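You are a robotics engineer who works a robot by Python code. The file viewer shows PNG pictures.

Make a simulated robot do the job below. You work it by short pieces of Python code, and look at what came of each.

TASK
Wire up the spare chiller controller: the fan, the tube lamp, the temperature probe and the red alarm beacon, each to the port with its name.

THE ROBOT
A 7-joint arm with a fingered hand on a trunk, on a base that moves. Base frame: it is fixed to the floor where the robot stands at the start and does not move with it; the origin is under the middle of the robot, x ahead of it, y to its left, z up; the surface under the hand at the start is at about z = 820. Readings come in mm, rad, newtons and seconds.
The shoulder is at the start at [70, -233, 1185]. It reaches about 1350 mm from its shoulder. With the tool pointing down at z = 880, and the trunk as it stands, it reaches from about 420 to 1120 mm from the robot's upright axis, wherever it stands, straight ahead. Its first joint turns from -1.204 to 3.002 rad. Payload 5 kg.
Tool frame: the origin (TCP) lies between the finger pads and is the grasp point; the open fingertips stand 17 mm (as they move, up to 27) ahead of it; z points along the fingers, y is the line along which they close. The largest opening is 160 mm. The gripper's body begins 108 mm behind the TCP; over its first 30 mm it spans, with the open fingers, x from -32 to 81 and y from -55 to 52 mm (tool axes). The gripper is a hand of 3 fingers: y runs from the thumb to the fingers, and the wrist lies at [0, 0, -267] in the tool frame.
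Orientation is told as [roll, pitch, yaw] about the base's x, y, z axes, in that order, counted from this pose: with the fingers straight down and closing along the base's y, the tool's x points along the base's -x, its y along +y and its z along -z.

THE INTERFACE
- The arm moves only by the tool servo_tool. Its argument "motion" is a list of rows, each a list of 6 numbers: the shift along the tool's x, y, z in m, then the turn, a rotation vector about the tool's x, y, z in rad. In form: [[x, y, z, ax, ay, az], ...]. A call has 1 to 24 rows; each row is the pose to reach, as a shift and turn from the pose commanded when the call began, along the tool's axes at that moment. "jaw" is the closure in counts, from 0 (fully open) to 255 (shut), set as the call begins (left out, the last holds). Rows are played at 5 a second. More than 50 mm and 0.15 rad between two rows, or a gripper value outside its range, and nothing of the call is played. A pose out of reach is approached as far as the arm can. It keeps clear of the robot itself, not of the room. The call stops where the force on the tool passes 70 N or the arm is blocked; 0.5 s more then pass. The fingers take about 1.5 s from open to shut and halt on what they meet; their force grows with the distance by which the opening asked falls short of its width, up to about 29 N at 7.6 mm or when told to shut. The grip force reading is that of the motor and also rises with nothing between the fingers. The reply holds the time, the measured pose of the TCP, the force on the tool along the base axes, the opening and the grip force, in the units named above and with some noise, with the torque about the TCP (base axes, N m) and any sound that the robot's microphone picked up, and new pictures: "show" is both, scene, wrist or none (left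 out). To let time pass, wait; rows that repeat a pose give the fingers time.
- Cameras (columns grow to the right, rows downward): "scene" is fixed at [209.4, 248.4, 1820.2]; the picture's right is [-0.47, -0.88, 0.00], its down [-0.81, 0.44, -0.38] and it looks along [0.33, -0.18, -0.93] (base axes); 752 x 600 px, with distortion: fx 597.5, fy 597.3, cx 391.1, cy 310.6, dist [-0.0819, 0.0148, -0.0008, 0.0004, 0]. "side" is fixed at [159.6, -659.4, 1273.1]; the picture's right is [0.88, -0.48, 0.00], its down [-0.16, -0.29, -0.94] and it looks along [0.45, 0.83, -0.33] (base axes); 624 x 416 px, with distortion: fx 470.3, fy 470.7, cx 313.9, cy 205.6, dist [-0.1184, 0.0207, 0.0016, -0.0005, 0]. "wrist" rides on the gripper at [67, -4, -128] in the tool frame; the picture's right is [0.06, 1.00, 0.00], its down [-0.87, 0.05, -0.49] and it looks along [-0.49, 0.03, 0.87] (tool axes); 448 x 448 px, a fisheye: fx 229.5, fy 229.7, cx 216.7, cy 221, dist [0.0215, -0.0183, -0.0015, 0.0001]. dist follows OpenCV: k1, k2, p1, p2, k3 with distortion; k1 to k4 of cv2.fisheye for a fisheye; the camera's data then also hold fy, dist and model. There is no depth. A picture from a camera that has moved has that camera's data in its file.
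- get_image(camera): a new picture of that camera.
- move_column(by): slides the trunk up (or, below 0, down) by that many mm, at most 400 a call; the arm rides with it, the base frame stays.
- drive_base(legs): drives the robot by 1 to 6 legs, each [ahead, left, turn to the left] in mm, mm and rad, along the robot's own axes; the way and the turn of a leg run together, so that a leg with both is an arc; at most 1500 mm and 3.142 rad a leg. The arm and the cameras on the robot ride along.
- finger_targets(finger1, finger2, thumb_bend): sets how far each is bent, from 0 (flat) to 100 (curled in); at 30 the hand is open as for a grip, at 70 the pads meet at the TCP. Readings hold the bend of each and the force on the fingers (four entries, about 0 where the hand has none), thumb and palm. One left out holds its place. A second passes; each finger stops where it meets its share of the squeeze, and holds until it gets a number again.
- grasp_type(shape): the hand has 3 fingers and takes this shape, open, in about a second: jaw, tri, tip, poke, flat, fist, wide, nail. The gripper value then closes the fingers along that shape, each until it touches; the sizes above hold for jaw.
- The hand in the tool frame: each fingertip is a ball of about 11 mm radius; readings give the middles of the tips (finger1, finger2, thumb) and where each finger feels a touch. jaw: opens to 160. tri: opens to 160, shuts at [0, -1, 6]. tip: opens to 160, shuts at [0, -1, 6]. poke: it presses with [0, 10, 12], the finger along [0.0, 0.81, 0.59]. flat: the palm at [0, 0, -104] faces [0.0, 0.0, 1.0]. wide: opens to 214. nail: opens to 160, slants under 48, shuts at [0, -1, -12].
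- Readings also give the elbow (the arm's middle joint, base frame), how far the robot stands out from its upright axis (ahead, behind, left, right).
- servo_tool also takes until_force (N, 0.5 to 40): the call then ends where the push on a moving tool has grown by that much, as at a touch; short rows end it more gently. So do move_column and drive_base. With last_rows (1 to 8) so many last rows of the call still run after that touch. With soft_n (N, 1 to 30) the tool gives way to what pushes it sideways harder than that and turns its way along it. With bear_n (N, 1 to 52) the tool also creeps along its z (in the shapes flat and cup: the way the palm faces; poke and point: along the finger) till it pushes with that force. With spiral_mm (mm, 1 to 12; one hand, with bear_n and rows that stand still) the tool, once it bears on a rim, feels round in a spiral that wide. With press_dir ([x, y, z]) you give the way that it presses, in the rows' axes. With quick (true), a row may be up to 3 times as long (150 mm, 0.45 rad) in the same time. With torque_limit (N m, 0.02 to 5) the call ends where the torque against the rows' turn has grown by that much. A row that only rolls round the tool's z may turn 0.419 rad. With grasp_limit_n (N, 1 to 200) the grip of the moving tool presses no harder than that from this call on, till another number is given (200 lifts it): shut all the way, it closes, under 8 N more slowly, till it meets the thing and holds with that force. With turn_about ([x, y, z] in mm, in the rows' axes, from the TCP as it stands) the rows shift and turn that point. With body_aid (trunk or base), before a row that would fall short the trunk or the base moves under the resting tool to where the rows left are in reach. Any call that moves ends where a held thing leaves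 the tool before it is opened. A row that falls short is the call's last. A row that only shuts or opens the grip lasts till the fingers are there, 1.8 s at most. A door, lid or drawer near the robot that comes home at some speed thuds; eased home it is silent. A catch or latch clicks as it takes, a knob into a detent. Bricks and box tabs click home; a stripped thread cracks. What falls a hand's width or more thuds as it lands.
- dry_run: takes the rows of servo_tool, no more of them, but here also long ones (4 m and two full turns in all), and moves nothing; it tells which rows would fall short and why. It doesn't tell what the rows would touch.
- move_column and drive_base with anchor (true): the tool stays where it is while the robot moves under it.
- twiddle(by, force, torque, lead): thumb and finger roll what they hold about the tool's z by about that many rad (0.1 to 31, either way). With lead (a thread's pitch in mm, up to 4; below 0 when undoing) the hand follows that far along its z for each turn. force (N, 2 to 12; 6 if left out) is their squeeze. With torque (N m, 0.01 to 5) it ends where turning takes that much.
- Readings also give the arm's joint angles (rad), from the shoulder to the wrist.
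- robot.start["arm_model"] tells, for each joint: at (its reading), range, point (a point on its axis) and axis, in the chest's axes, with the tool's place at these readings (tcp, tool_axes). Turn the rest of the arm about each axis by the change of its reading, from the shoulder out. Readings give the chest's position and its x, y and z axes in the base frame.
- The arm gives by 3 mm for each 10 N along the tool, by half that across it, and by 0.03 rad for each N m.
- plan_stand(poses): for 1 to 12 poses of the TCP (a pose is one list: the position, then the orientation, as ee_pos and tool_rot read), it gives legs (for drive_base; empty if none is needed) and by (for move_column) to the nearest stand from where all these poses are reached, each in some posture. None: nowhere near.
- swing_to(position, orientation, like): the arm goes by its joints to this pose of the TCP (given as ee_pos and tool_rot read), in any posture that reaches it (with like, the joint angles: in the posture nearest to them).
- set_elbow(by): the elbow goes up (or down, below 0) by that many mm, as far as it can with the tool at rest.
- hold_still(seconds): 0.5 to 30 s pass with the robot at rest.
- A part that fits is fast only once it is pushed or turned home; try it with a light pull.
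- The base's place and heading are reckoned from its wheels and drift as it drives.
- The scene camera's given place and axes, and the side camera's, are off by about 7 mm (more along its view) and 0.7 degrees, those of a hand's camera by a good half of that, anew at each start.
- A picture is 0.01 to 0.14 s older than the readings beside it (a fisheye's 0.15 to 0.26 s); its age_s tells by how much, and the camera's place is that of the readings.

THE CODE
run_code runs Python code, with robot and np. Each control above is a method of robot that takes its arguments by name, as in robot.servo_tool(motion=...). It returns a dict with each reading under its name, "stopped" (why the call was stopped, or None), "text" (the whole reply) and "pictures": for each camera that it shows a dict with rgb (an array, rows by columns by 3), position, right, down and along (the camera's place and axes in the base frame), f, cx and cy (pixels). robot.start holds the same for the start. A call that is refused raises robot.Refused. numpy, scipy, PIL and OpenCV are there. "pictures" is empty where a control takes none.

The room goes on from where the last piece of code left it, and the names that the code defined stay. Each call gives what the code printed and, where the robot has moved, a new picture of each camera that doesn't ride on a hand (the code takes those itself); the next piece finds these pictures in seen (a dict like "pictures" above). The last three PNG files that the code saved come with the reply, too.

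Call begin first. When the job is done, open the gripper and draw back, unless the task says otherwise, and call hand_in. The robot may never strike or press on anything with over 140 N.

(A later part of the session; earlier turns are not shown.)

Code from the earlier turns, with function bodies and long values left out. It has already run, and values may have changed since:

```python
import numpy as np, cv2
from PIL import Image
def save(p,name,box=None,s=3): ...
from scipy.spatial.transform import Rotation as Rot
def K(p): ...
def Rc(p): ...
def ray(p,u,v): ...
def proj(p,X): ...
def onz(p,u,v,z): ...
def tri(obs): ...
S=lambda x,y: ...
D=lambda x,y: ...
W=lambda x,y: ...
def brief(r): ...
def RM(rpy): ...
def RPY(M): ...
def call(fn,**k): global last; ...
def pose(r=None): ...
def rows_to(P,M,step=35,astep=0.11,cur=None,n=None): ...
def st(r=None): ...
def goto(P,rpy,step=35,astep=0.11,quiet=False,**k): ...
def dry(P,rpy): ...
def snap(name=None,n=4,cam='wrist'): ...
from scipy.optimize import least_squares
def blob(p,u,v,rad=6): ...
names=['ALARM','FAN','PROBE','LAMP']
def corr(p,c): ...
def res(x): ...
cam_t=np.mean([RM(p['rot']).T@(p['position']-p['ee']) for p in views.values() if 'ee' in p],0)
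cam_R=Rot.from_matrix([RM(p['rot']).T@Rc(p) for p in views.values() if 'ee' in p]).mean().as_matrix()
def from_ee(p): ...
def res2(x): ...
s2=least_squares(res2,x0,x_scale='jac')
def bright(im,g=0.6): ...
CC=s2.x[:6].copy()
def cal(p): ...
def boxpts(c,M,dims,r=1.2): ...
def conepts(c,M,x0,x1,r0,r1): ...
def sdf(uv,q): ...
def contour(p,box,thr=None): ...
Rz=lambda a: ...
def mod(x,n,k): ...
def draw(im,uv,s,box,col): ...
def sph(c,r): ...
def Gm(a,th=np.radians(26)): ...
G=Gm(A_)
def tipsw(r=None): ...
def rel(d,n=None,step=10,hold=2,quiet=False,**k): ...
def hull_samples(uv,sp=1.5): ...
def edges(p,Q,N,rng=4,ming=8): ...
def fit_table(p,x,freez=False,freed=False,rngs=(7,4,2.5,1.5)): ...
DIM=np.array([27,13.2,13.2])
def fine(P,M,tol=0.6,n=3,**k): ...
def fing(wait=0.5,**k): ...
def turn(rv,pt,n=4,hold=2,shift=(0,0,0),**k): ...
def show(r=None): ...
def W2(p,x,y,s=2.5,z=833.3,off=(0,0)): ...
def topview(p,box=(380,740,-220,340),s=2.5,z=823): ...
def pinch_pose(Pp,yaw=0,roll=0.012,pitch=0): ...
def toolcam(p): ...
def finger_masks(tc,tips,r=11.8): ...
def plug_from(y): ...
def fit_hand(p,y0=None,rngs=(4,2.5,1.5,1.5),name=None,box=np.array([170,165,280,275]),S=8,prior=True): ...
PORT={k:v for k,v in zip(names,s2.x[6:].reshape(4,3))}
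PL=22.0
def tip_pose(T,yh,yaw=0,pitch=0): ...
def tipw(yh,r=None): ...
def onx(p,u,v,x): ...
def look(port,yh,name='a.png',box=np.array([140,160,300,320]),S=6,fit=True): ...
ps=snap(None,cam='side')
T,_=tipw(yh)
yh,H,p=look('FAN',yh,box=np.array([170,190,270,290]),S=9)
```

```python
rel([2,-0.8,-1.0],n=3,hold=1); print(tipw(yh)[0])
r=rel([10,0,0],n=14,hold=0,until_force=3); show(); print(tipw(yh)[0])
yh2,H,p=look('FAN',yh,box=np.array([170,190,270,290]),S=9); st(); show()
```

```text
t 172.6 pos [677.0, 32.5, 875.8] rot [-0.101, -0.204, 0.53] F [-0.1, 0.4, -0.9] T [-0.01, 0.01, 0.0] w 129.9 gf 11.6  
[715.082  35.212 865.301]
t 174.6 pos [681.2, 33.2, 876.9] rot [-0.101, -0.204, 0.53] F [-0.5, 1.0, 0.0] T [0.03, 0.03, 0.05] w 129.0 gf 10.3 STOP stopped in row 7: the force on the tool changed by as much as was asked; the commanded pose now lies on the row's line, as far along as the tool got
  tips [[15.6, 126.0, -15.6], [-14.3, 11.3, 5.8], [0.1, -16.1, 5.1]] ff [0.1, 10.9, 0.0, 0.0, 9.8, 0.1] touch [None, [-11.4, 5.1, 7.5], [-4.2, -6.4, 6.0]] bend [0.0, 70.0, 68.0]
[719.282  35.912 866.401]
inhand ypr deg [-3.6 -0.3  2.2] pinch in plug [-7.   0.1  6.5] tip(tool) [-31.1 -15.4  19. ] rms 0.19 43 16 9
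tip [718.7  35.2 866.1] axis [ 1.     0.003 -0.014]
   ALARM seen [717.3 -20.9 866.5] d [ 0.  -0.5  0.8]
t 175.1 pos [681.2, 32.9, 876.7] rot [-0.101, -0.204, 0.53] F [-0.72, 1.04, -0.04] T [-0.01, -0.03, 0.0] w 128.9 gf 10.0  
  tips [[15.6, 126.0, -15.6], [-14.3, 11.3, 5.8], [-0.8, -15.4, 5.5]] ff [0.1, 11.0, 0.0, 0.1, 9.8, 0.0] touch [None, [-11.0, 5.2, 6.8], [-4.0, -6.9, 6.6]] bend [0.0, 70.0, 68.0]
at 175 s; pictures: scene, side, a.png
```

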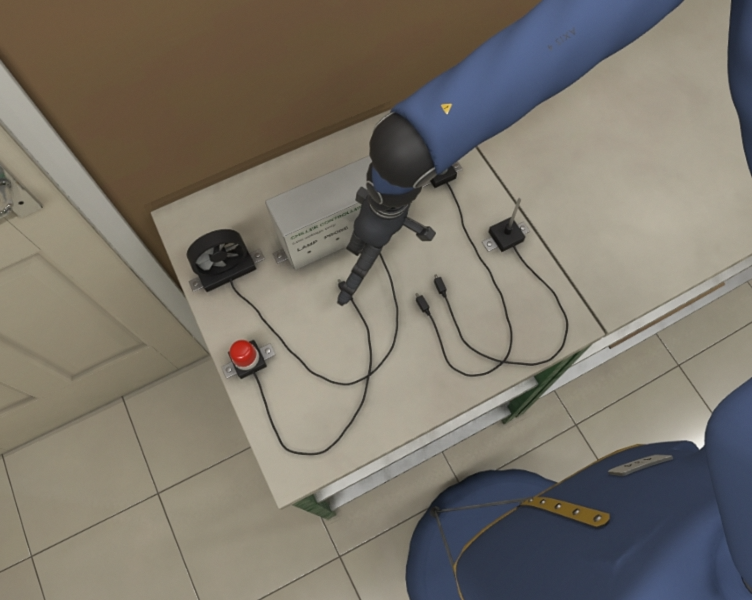

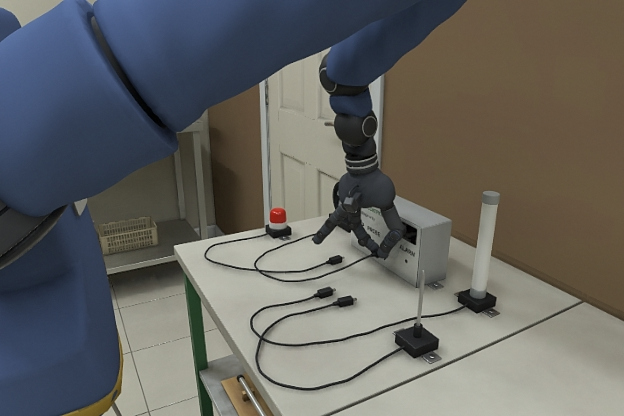

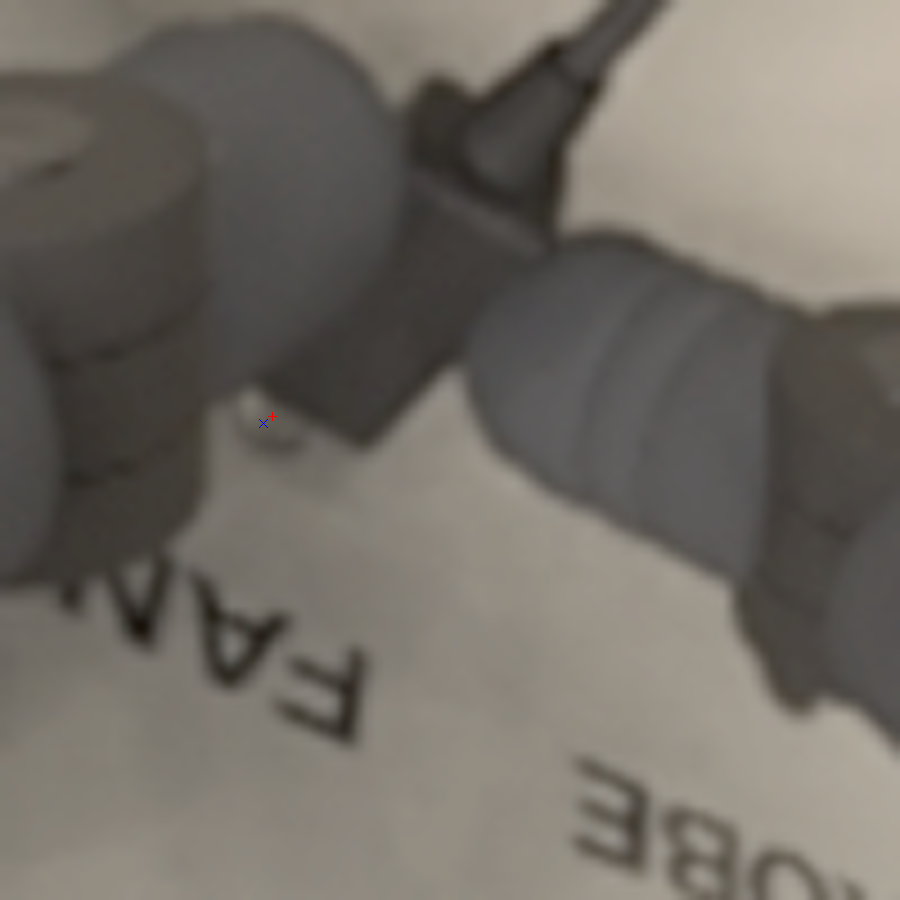

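```python
yh=yh2
r=rel([1.5,0.7,-0.3],n=4,hold=2,until_force=4); show(); print(tipw(yh)[0])
r=rel([3,0,0],n=6,hold=2,until_force=4); show(); print(tipw(yh)[0])
yh2,H,p=look('FAN',yh,box=np.array([170,190,270,290]),S=9); st(); show()
```

```text
t 176.5 pos [681.9, 31.6, 876.0] rot [-0.101, -0.204, 0.53] F [-3.65, 0.45, 0.55] T [0.02, 0.01, 0.04] w 128.9 gf 11.7  
  tips [[15.6, 126.0, -15.6], [-15.2, 12.3, 5.9], [-0.8, -15.4, 5.5]] ff [0.0, 11.5, 0.0, 0.1, 10.9, 0.0] touch [None, [-11.7, 4.3, 7.3], [-3.9, -6.4, 6.3]] bend [0.0, 69.0, 68.0]
[719.432  33.866 865.361]
t 178.3 pos [684.4, 33.4, 876.1] rot [-0.101, -0.204, 0.53] F [-4.62, 0.07, 0.63] T [0.02, 0.06, 0.05] w 129.8 gf 10.4  
  tips [[15.6, 126.0, -15.6], [-15.6, 11.4, 4.9], [0.4, -15.2, 6.6]] ff [0.1, 10.9, 0.1, 0.0, 10.6, 0.0] touch [None, [-11.2, 4.9, 8.2], [-3.9, -7.7, 8.5]] bend [0.0, 70.0, 69.0]
[721.932  35.666 865.461]
inhand ypr deg [-5.  -2.8 12.8] pinch in plug [-5.7  1.   6.2] tip(tool) [-30.  -15.4  17.9] rms 0.21 46 18 12
tip [720.8  35.1 866.3] axis [ 0.999 -0.03   0.011]
   ALARM seen [717.3 -21.1 866.6] d [ 0.  -0.8  0.8]
t 178.8 pos [684.4, 33.4, 876.1] rot [-0.101, -0.204, 0.53] F [-4.89, 0.39, 0.06] T [-0.01, 0.03, -0.01] w 129.8 gf 10.5  
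  tips [[15.6, 126.0, -15.6], [-15.6, 11.4, 4.9], [0.4, -15.2, 6.6]] ff [0.1, 10.8, 0.0, 0.0, 10.6, 0.0] touch [None, [-10.6, 5.2, 7.5], [-4.2, -8.3, 8.1]] bend [0.0, 70.0, 69.0]
at 179 s; pictures: scene, side, a.png
```

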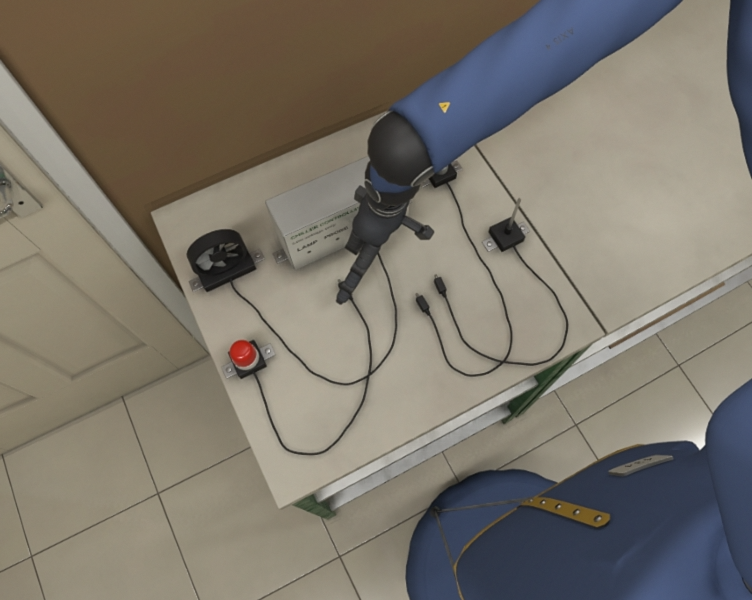

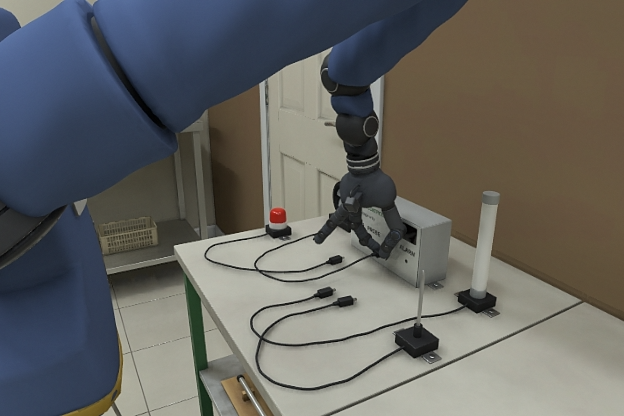

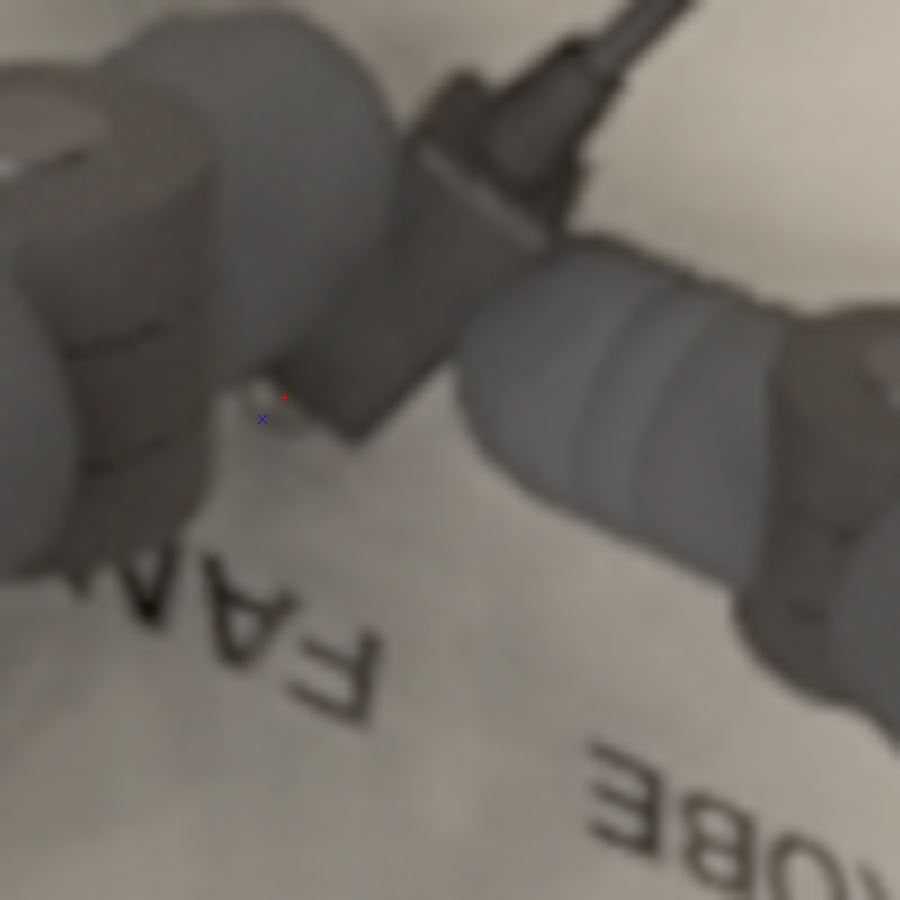

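```python
yh=yh2; ims=[]
for i in range(2):
    r=rel([2,0,0],n=4,hold=2,until_force=6); show(); print([l for l in r['text'].split('\n') if 'sound' in l or 'click' in l])
    yh,H,p=look('FAN',yh,box=np.array([170,190,270,290]),S=8,name='ab'[i]+'.png')
    if r['stopped']: break
```

```text
t 180.2 pos [685.4, 32.6, 876.4] rot [-0.101, -0.203, 0.53] F [-8.17, -0.25, 0.84] T [-0.01, 0.07, -0.02] w 129.0 gf 11.7  
  tips [[15.6, 126.0, -15.6], [-15.6, 11.4, 4.9], [-0.1, -15.4, 5.6]] ff [0.0, 11.4, 0.0, 0.0, 12.0, 0.0] touch [None, [-10.8, 5.2, 7.9], [-3.5, -7.6, 7.9]] bend [0.0, 70.0, 69.0]
[]
inhand ypr deg [-6.1 -1.7 12.3] pinch in plug [-5.1  1.   6.5] tip(tool) [-29.3 -15.4  18.2] rms 0.20 48 19 11
tip [721.3  34.  866.1] axis [ 0.999 -0.044 -0.012]
   ALARM seen [717.3 -22.2 866.5] d [ 0.  -1.8  0.8]
t 182.1 pos [688.4, 32.9, 877.3] rot [-0.101, -0.205, 0.533] F [-5.72, 0.17, 1.0] T [0.0, 0.04, 0.04] w 129.2 gf 9.0  
  tips [[15.6, 126.0, -15.6], [-14.4, 11.1, 6.8], [0.6, -15.0, 4.8]] ff [0.0, 10.1, 0.1, 0.1, 8.7, 0.0] touch [None, [-10.7, 5.1, 7.6], [-3.9, -8.0, 8.2]] bend [0.0, 70.0, 68.0]
[]
inhand ypr deg [ -8.3 -12.4   9.6] pinch in plug [-1.6  1.4  3.4] tip(tool) [-25.6 -16.7  10.7] rms 0.43 37 27 0
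tip [720.   31.4 873.5] axis [ 0.98  -0.11   0.168]
   ALARM seen [717.3 -21.8 867.1] d [ 0.  -1.4  1.4]
at 183 s; pictures: scene, side, a.png, b.png
```

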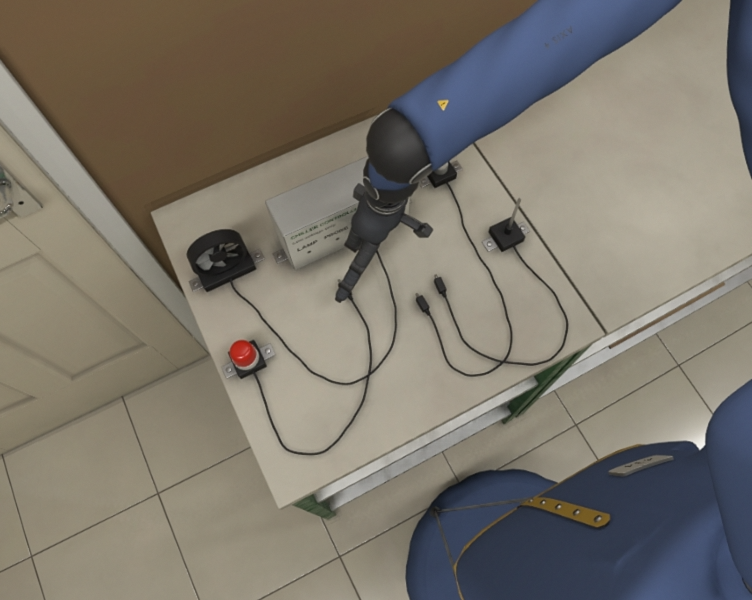

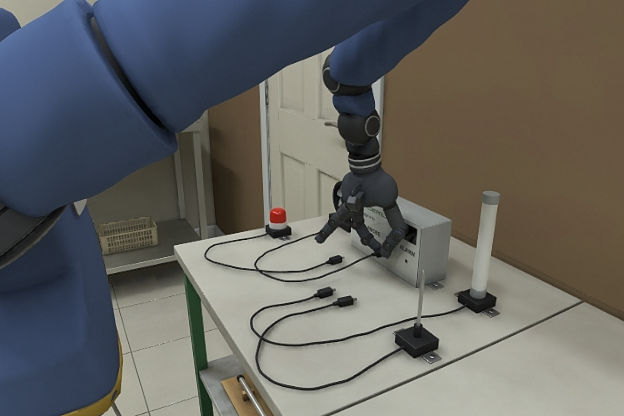

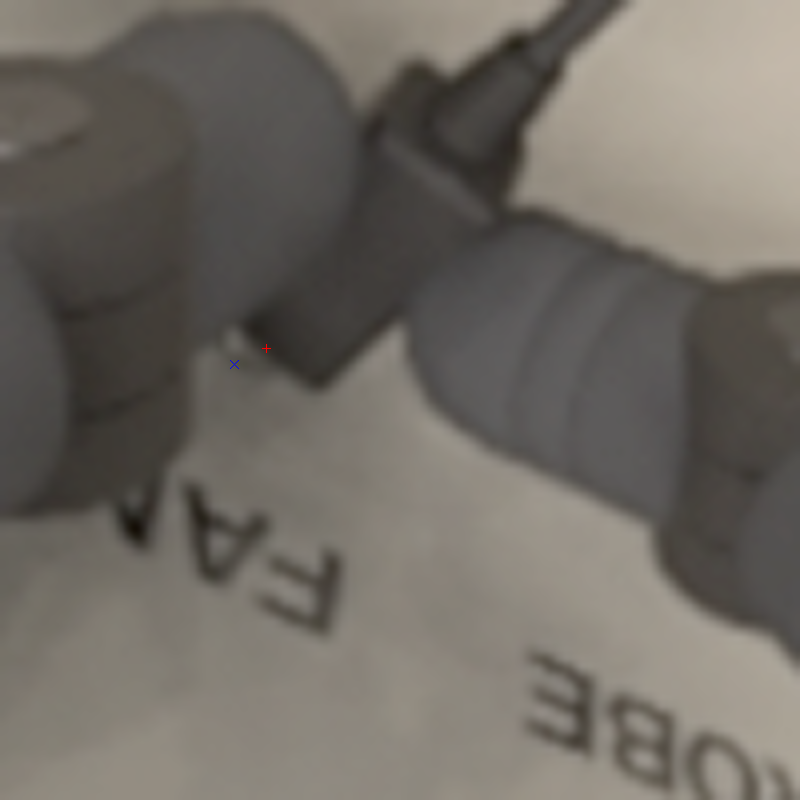

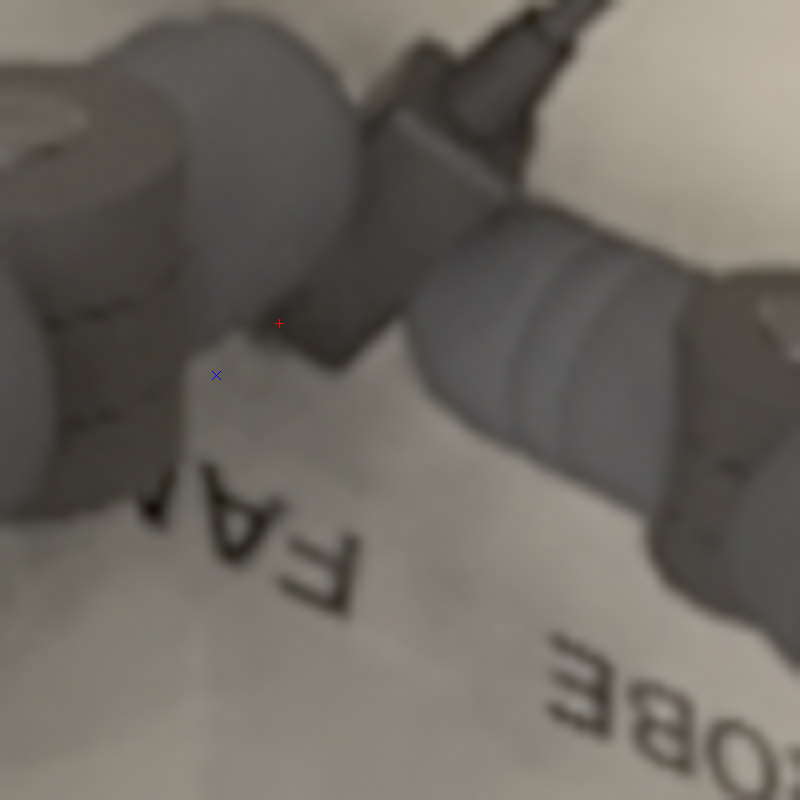

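```python
p=snap('b9',n=8); st(); show()
y0=np.array(yh2); c,Mp=plug_from(y0); y0[:3]-=Mp[:,0]*3.5
yh,im=fit_hand(p,y0,rngs=(3,2,1.5,1.5),name='a.png'); print(tipw(yh))
save(bright(p['rgb'],.6),'b.png',None,2.6)
```

```text
t 183.3 pos [688.4, 32.9, 877.2] rot [-0.101, -0.205, 0.533] F [-6.27, 1.0, 1.49] T [-0.03, 0.04, 0.05] w 129.2 gf 10.0  
  tips [[15.6, 126.0, -15.6], [-14.4, 11.1, 6.8], [0.6, -15.0, 4.8]] ff [0.0, 10.8, 0.1, 0.0, 9.4, 0.1] touch [None, [-10.7, 5.1, 7.3], [-4.0, -7.9, 8.0]] bend [0.0, 70.0, 68.0]
inhand ypr deg [-6.1 -2.5  8. ] pinch in plug [-3.6  0.3  6.6] tip(tool) [-27.4 -14.5  17.8] rms 0.22 40 18 10
(array([722.111,  34.221, 866.89 ]), array([ 0.999, -0.043,  0.012]))
at 183 s; pictures: scene, side, a.png, b.png
```

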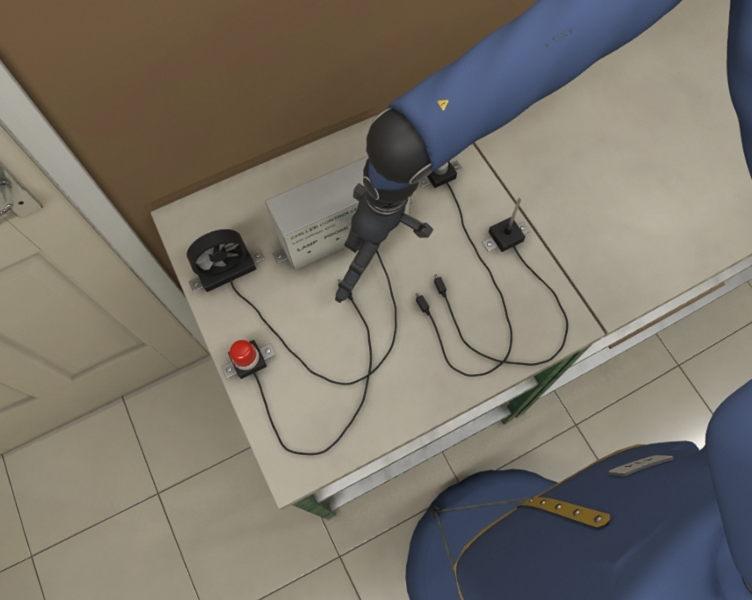

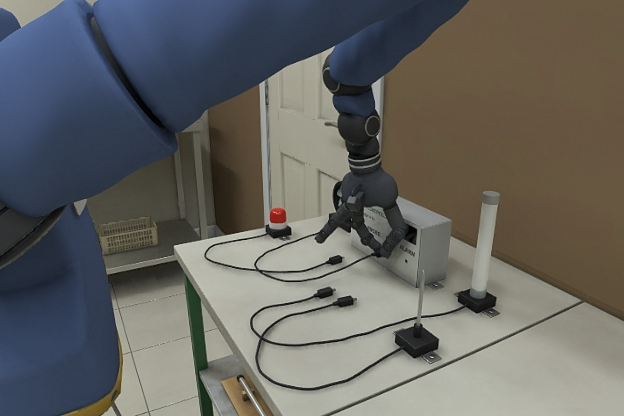

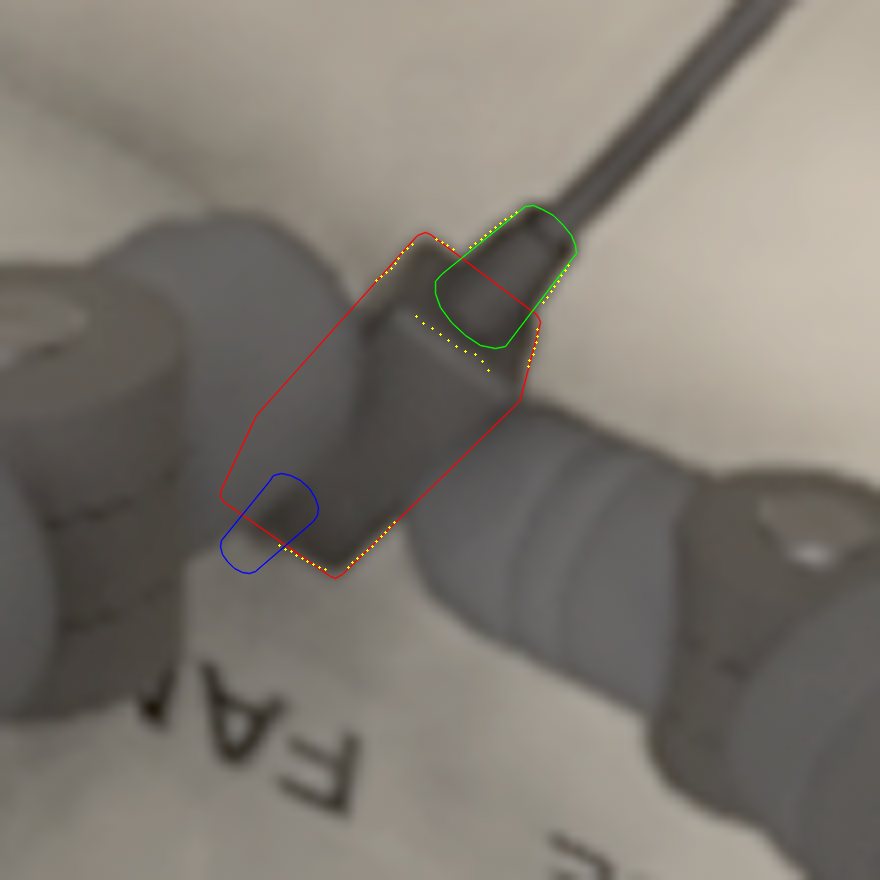

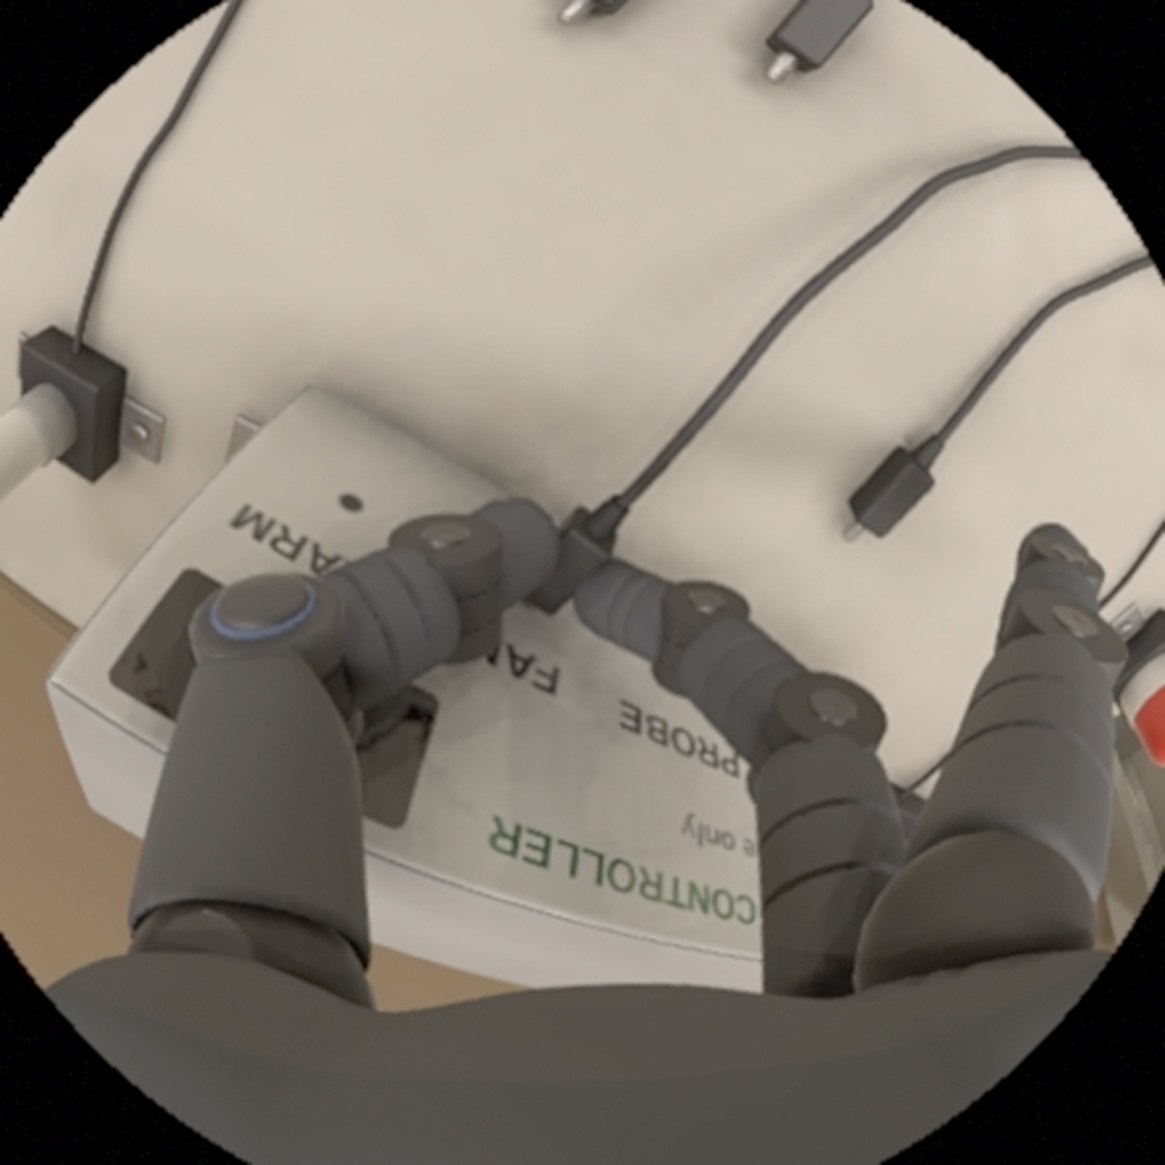

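```python
for i in range(3):
    r=rel([-0.9,0,0],n=2,hold=3); show()
    p=snap(); yh,im=fit_hand(p,yh,rngs=(2,1.5,1.5)); print(tipw(yh))
    if r['mean force'][0]>1.5: break
```

```text
t 184.3 pos [687.1, 34.4, 876.1] rot [-0.102, -0.205, 0.53] F [-4.5, -0.18, 1.63] T [0.01, 0.01, 0.02] w 129.1 gf 10.5  
  tips [[15.6, 126.0, -15.6], [-14.4, 11.1, 6.8], [0.6, -15.0, 4.8]] ff [0.0, 10.8, 0.0, 0.0, 10.5, 0.1] touch [None, [-11.3, 3.9, 7.7], [-4.2, -8.1, 7.7]] bend [0.0, 70.0, 68.0]
inhand ypr deg [-6.1 -2.9  9.4] pinch in plug [-3.7  0.6  6.3] tip(tool) [-27.5 -14.8  17.5] rms 0.22 44 20 10
(array([720.881,  35.415, 866.117]), array([ 0.999, -0.047,  0.016]))
t 185.9 pos [686.8, 34.1, 876.3] rot [-0.101, -0.205, 0.532] F [-2.29, 0.73, 0.55] T [0.05, -0.01, 0.03] w 129.1 gf 9.9  
  tips [[15.6, 126.0, -15.6], [-14.4, 11.1, 6.8], [-0.5, -16.3, 5.2]] ff [0.0, 10.7, 0.0, 0.0, 9.4, 0.0] touch [None, [-11.5, 3.8, 7.7], [-4.3, -8.5, 8.0]] bend [0.0, 70.0, 68.0]
inhand ypr deg [-5.5 -3.   9.8] pinch in plug [-3.   0.4  6.5] tip(tool) [-27.8 -14.6  17.6] rms 0.20 44 20 10
(array([720.801,  35.417, 866.178]), array([ 0.999, -0.037,  0.016]))
t 187.5 pos [686.8, 33.7, 876.5] rot [-0.103, -0.205, 0.53] F [0.91, 0.7, 0.41] T [-0.01, -0.04, 0.04] w 129.2 gf 9.6  
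  tips [[15.6, 126.0, -15.6], [-14.4, 11.1, 6.8], [-0.5, -16.3, 5.2]] ff [0.0, 10.0, 0.1, 0.0, 8.9, 0.0] touch [None, [-11.5, 3.9, 7.8], [-4.1, -7.4, 7.4]] bend [0.0, 70.0, 68.0]
inhand ypr deg [-5.2 -2.9 10.3] pinch in plug [-3.2  0.8  6.1] tip(tool) [-27.9 -15.   17.4] rms 0.21 47 19 11
(array([721.058,  34.694, 866.649]), array([ 0.999, -0.033,  0.019]))
at 188 s; pictures: scene, side
```

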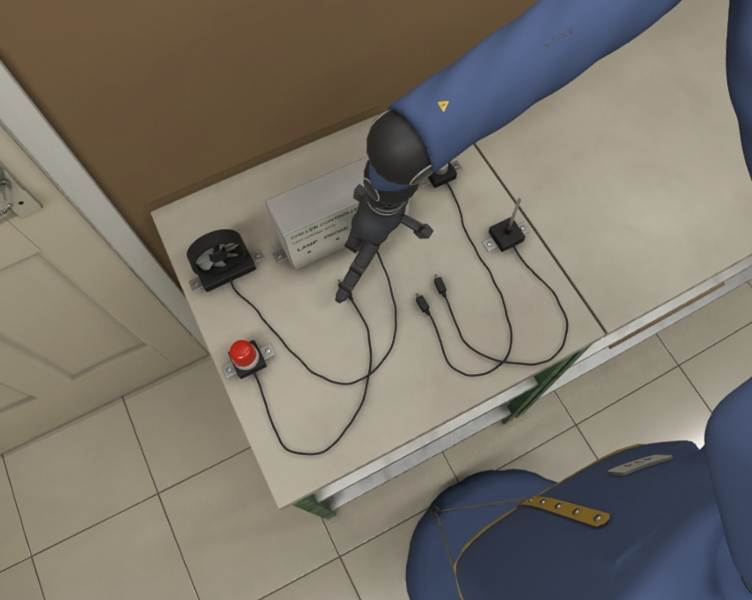

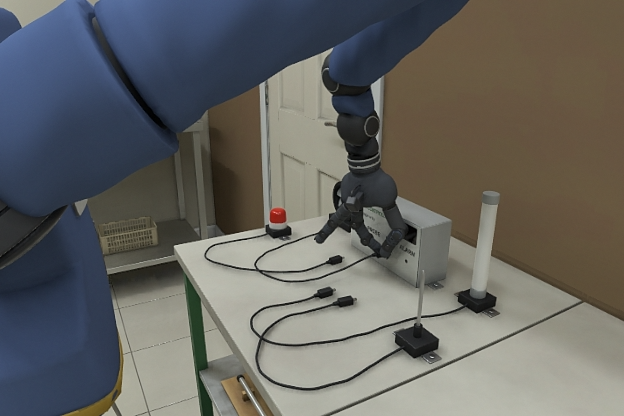

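```python
for i in range(1):
    r=rel([-0.8,0,0],n=2,hold=4); show()
    p=snap(); st(); yh,im=fit_hand(p,yh,rngs=(2,1.5,1.5),name='a.png'); print(tipw(yh))
```

```text
t 189.3 pos [686.5, 33.8, 876.2] rot [-0.103, -0.205, 0.53] F [2.71, 0.46, 0.17] T [0.01, -0.01, 0.03] w 130.0 gf 9.2  
  tips [[15.6, 126.0, -15.6], [-15.1, 10.1, 5.3], [-0.5, -16.3, 5.2]] ff [0.0, 9.8, 0.0, 0.0, 8.8, 0.1] touch [None, [-11.2, 4.4, 8.5], [-3.3, -8.9, 7.3]] bend [0.0, 70.0, 68.0]
t 189.8 pos [686.5, 33.8, 876.2] rot [-0.103, -0.205, 0.53] F [2.94, 0.32, 0.29] T [-0.01, -0.03, -0.01] w 130.0 gf 9.1  
inhand ypr deg [-4.6 -3.1 11.1] pinch in plug [-3.1  1.   6.9] tip(tool) [-28.1 -15.1  17.3] rms 0.19 47 20 12
(array([721.018,  34.818, 866.593]), array([ 0.999, -0.024,  0.023]))
at 190 s; pictures: scene, side, a.png
```

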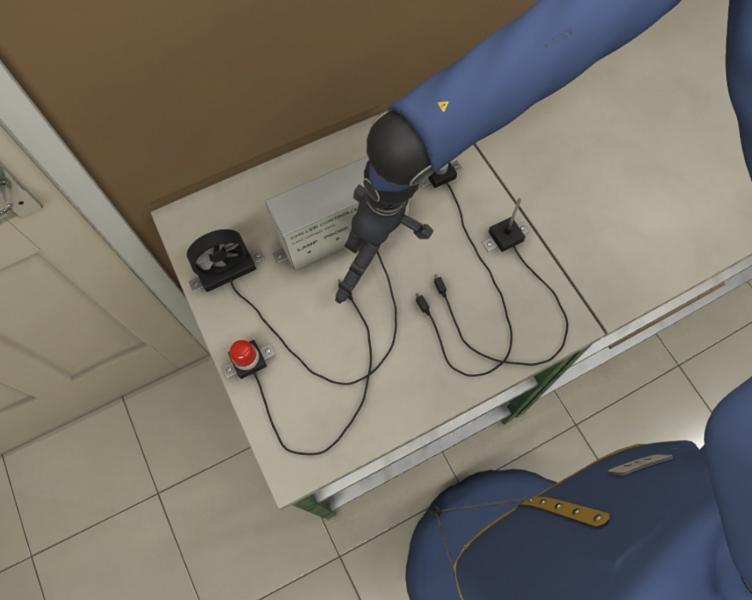

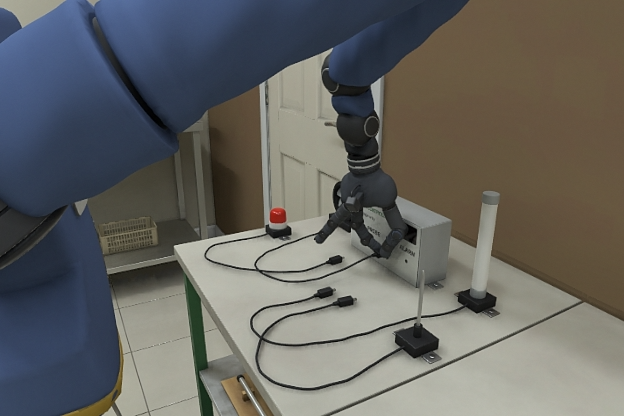

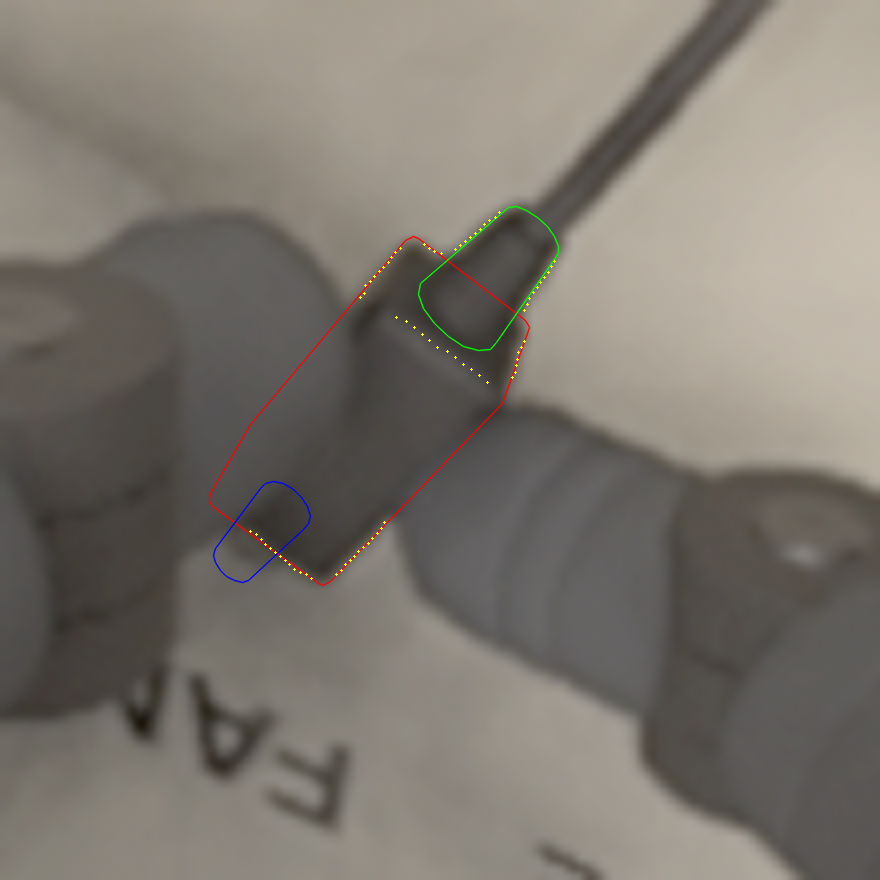

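```python
r=rel([1.2,0,0],n=2,hold=3); show()
ims=[]
for kw in [dict(finger2=69,thumb_bend=68),dict(finger2=67,thumb_bend=66.5),dict(finger2=65,thumb_bend=65)]:
    r=fing(wait=0.5,**kw)
    p=snap(); ims.append(bright(p['rgb'],.6)[160:270,170:280])
save(np.hstack(ims),'a.png',None,5.5); st()
```

```text
t 190.9 pos [686.7, 33.5, 876.4] rot [-0.102, -0.206, 0.532] F [0.34, 0.74, 0.22] T [-0.02, -0.03, 0.04] w 130.0 gf 9.0  
  tips [[15.6, 126.0, -15.6], [-15.1, 10.1, 5.3], [-0.5, -16.3, 5.2]] ff [0.0, 10.1, 0.1, 0.1, 8.3, 0.0] touch [None, [-11.0, 4.2, 7.6], [-4.3, -7.8, 8.2]] bend [0.0, 70.0, 68.0]
bend [0.0, 70.0, 67.0] tips [[15.6, 126.0, -15.6], [-15.2, 10.7, 7.1], [-0.7, -17.2, 4.1]] ff [0.1, 4.1, 0.1, 0.1, 3.2, 0.0] touch [None, [-11.3, 4.3, 7.5], [-4.2, -8.8, 8.0]] F [-2.13, 0.82, 0.28] gf 3.8 
bend [0.0, 67.0, 65.0] tips [[15.6, 126.0, -15.6], [-16.0, 15.8, 6.8], [-0.3, -22.8, 4.9]] ff [0.1, 0.1, 0.1, 0.0, 1.4, 0.0] touch [None, None, [-12.5, -65.3, -48.2]] F [-1.24, 0.07, -0.12] gf 1.1 
bend [0.0, 65.0, 64.0] tips [[15.6, 126.0, -15.6], [-14.8, 21.1, 6.0], [-0.7, -23.9, 4.6]] ff [0.0, 0.0, 0.0, 0.0, 2.6, 0.0] touch [None, None, [-12.1, -65.8, -47.0]] F [-2.16, 0.6, -0.35] gf 1.1 
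t 197.7 pos [688.0, 33.5, 875.4] rot [-0.104, -0.209, 0.536] F [-1.1, -0.03, 0.09] T [-0.03, -0.01, 0.01] w 130.6 gf 0.3
at 198 s; pictures: scene, side, a.png
```

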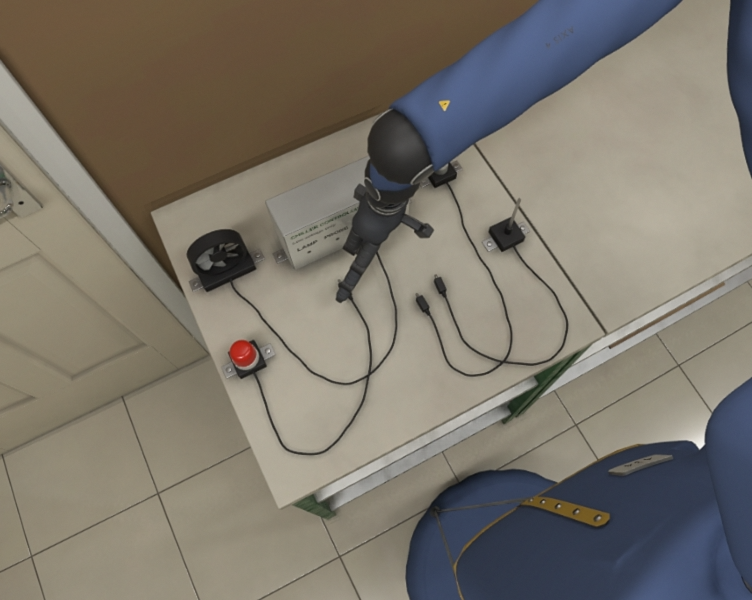

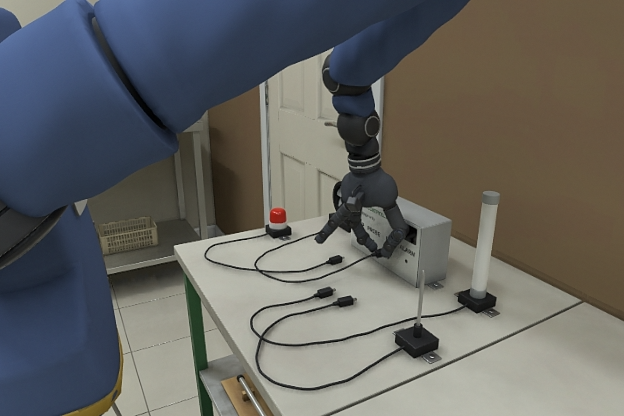

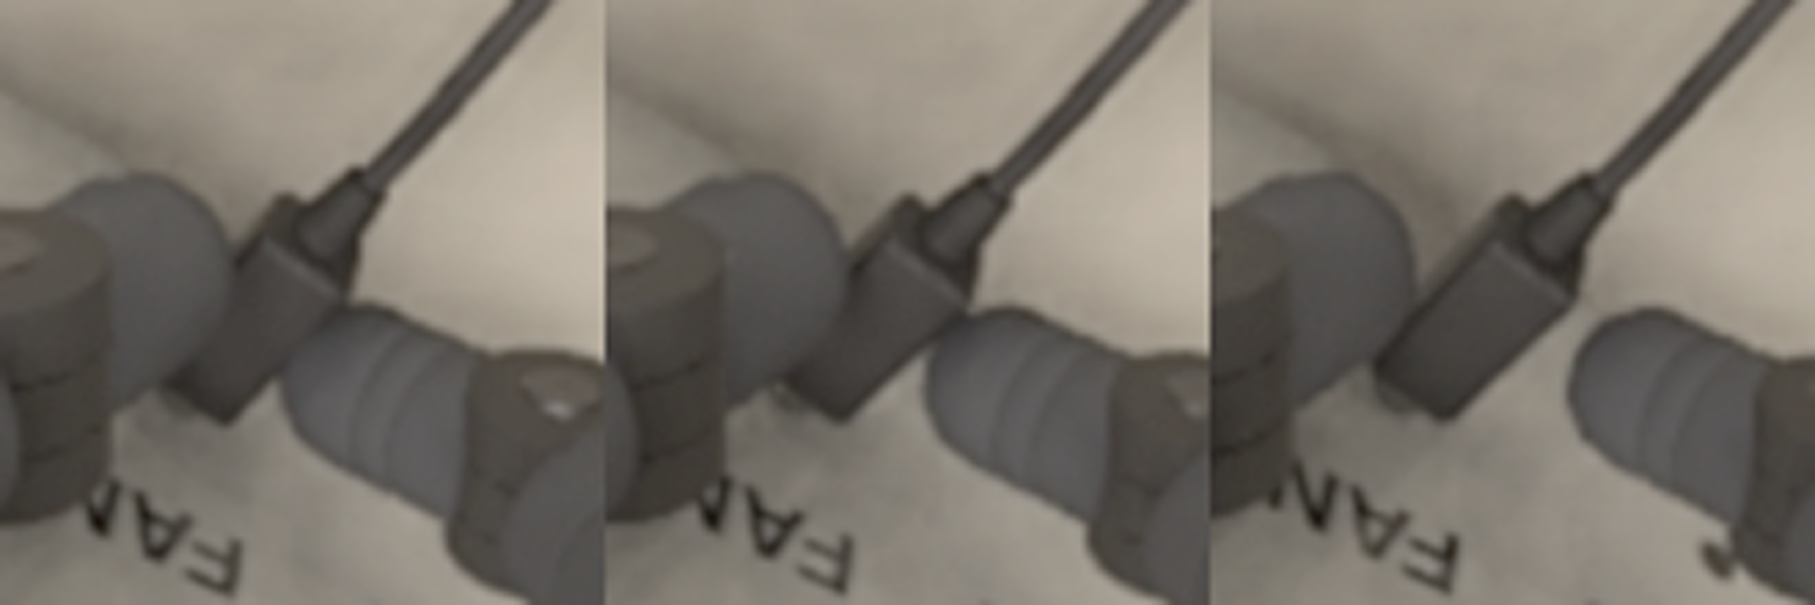

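```python
def fit_world(p,x,rngs=(4,2.5,1.5,1.5),port=None,name=None,S=8,half=50,verbose=True):
    # x: [cx,cy,cz,yaw,pitch,roll]; port: 3D point that the axis has to pass
    pc=cal(p); tc=toolcam(p); fm=finger_masks(tc,p['tips']); free=lambda Q:(sdf(fm[0],Q)>0.5)&(sdf(fm[1],Q)>0.5)
    y=np.array(x,float)
    def parts(y):
        c=y[:3]; M=Rot.from_euler('xyz',y[5:2:-1]).as_matrix()
        return proj(pc,boxpts(c,M,DIM,0.8)),proj(pc,conepts(c,M,-13.5,-23.5,4.0,2.8)),proj(pc,np.array([[-13.5,-4.5,6.0],[-13.5,4.5,6.0]])@M.T+c),c,M
    for rg in rngs:
        b,cn,e,c,M=parts(y); cab=proj(pc,conepts(c,M,-23,-40,2.6,3.5)); pin=proj(pc,conepts(c,M,13,20,3.4,3.4))
        Q,N=hull_samples(b,0.8); ok=free(Q)&(sdf(cn,Q)>1)&(sdf(cab,Q)>0)&(sdf(pin,Q)>0); q1=edges(p,Q[ok],N[ok],rg,4)
        Q,N=hull_samples(cn,0.8); ok=free(Q)&(sdf(b,Q)>1)&(sdf(cab,Q)>-0.3); q2=edges(p,Q[ok],N[ok],rg,5) if ok.any() else np.zeros((0,2))
        ya=y.copy()
        def f(z):
            b,cn,e,c,M=parts(ya+z); m=M.T@(port-c)
            return np.r_[sdf(b,q1),sdf(cn,q2) if len(q2) else [],m[1]*.3,m[2]*1.5]
        s=least_squares(f,np.zeros(6),loss='soft_l1',f_scale=0.3,x_scale=[1,1,1,.03,.03,.03]); y=ya+s.x
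    b,cn,e,c,M=parts(y)
    if verbose: print('plug',y[:3].round(1),'ypr',np.degrees(y[3:]).round(1),'gap %.1f'%(port[0]-(c+M[:,0]*13.5)[0]),'rms %.2f'%np.std(s.fun),len(q1),len(q2))
    m=proj(pc,c).round().astype(int); box=np.r_[np.maximum(m-half,0),m+half]
    im=cv2.resize(bright(p['rgb'],.55)[box[1]:box[3],box[0]:box[2]],None,fx=S,fy=S,interpolation=cv2.INTER_CUBIC)
    draw(im,b,S,box,(255,0,0));draw(im,cn,S,box,(0,255,0))
    for q in np.r_[q1,q2]: cv2.circle(im,tuple((((q-box[:2])+.5)*S-.5).round().astype(int)),1,(255,255,0),-1)
    if name: Image.fromarray(im).save(name)
    return y
rel([-20,0,0],n=8,until_force=3); show()
p=snap('b10'); yw=fit_world(p,[699,35.5,866,-0.03,0,0.2],port=PORT['FAN'],name='a.png'); print(tipsw())
ps=snap(None,cam='side'); save(bright(ps['rgb'],.8),'b.png',(340,210,430,290),10)
```

```text
t 199.8 pos [666.7, 32.4, 877.6] rot [-0.104, -0.205, 0.537] F [0.09, 0.23, -0.35] T [0.0, 0.01, -0.01] w 135.9 gf 0.1  
  tips [[15.6, 126.0, -15.6], [-14.8, 21.1, 6.0], [0.4, -22.4, 4.8]] ff [0.0, 0.1, 0.0, 0.1, 0.0, 0.0] touch None bend [0.0, 65.0, 65.0]
plug [700.3  36.3 865.6] ypr [-2.7 -1.3 10.1] gap 4.2 rms 0.32 84 15
[[588.314 133.405 876.809]
 [670.261  58.159 872.626]
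 [678.544  12.883 875.121]]
at 201 s; pictures: scene, side, a.png, b.png
```

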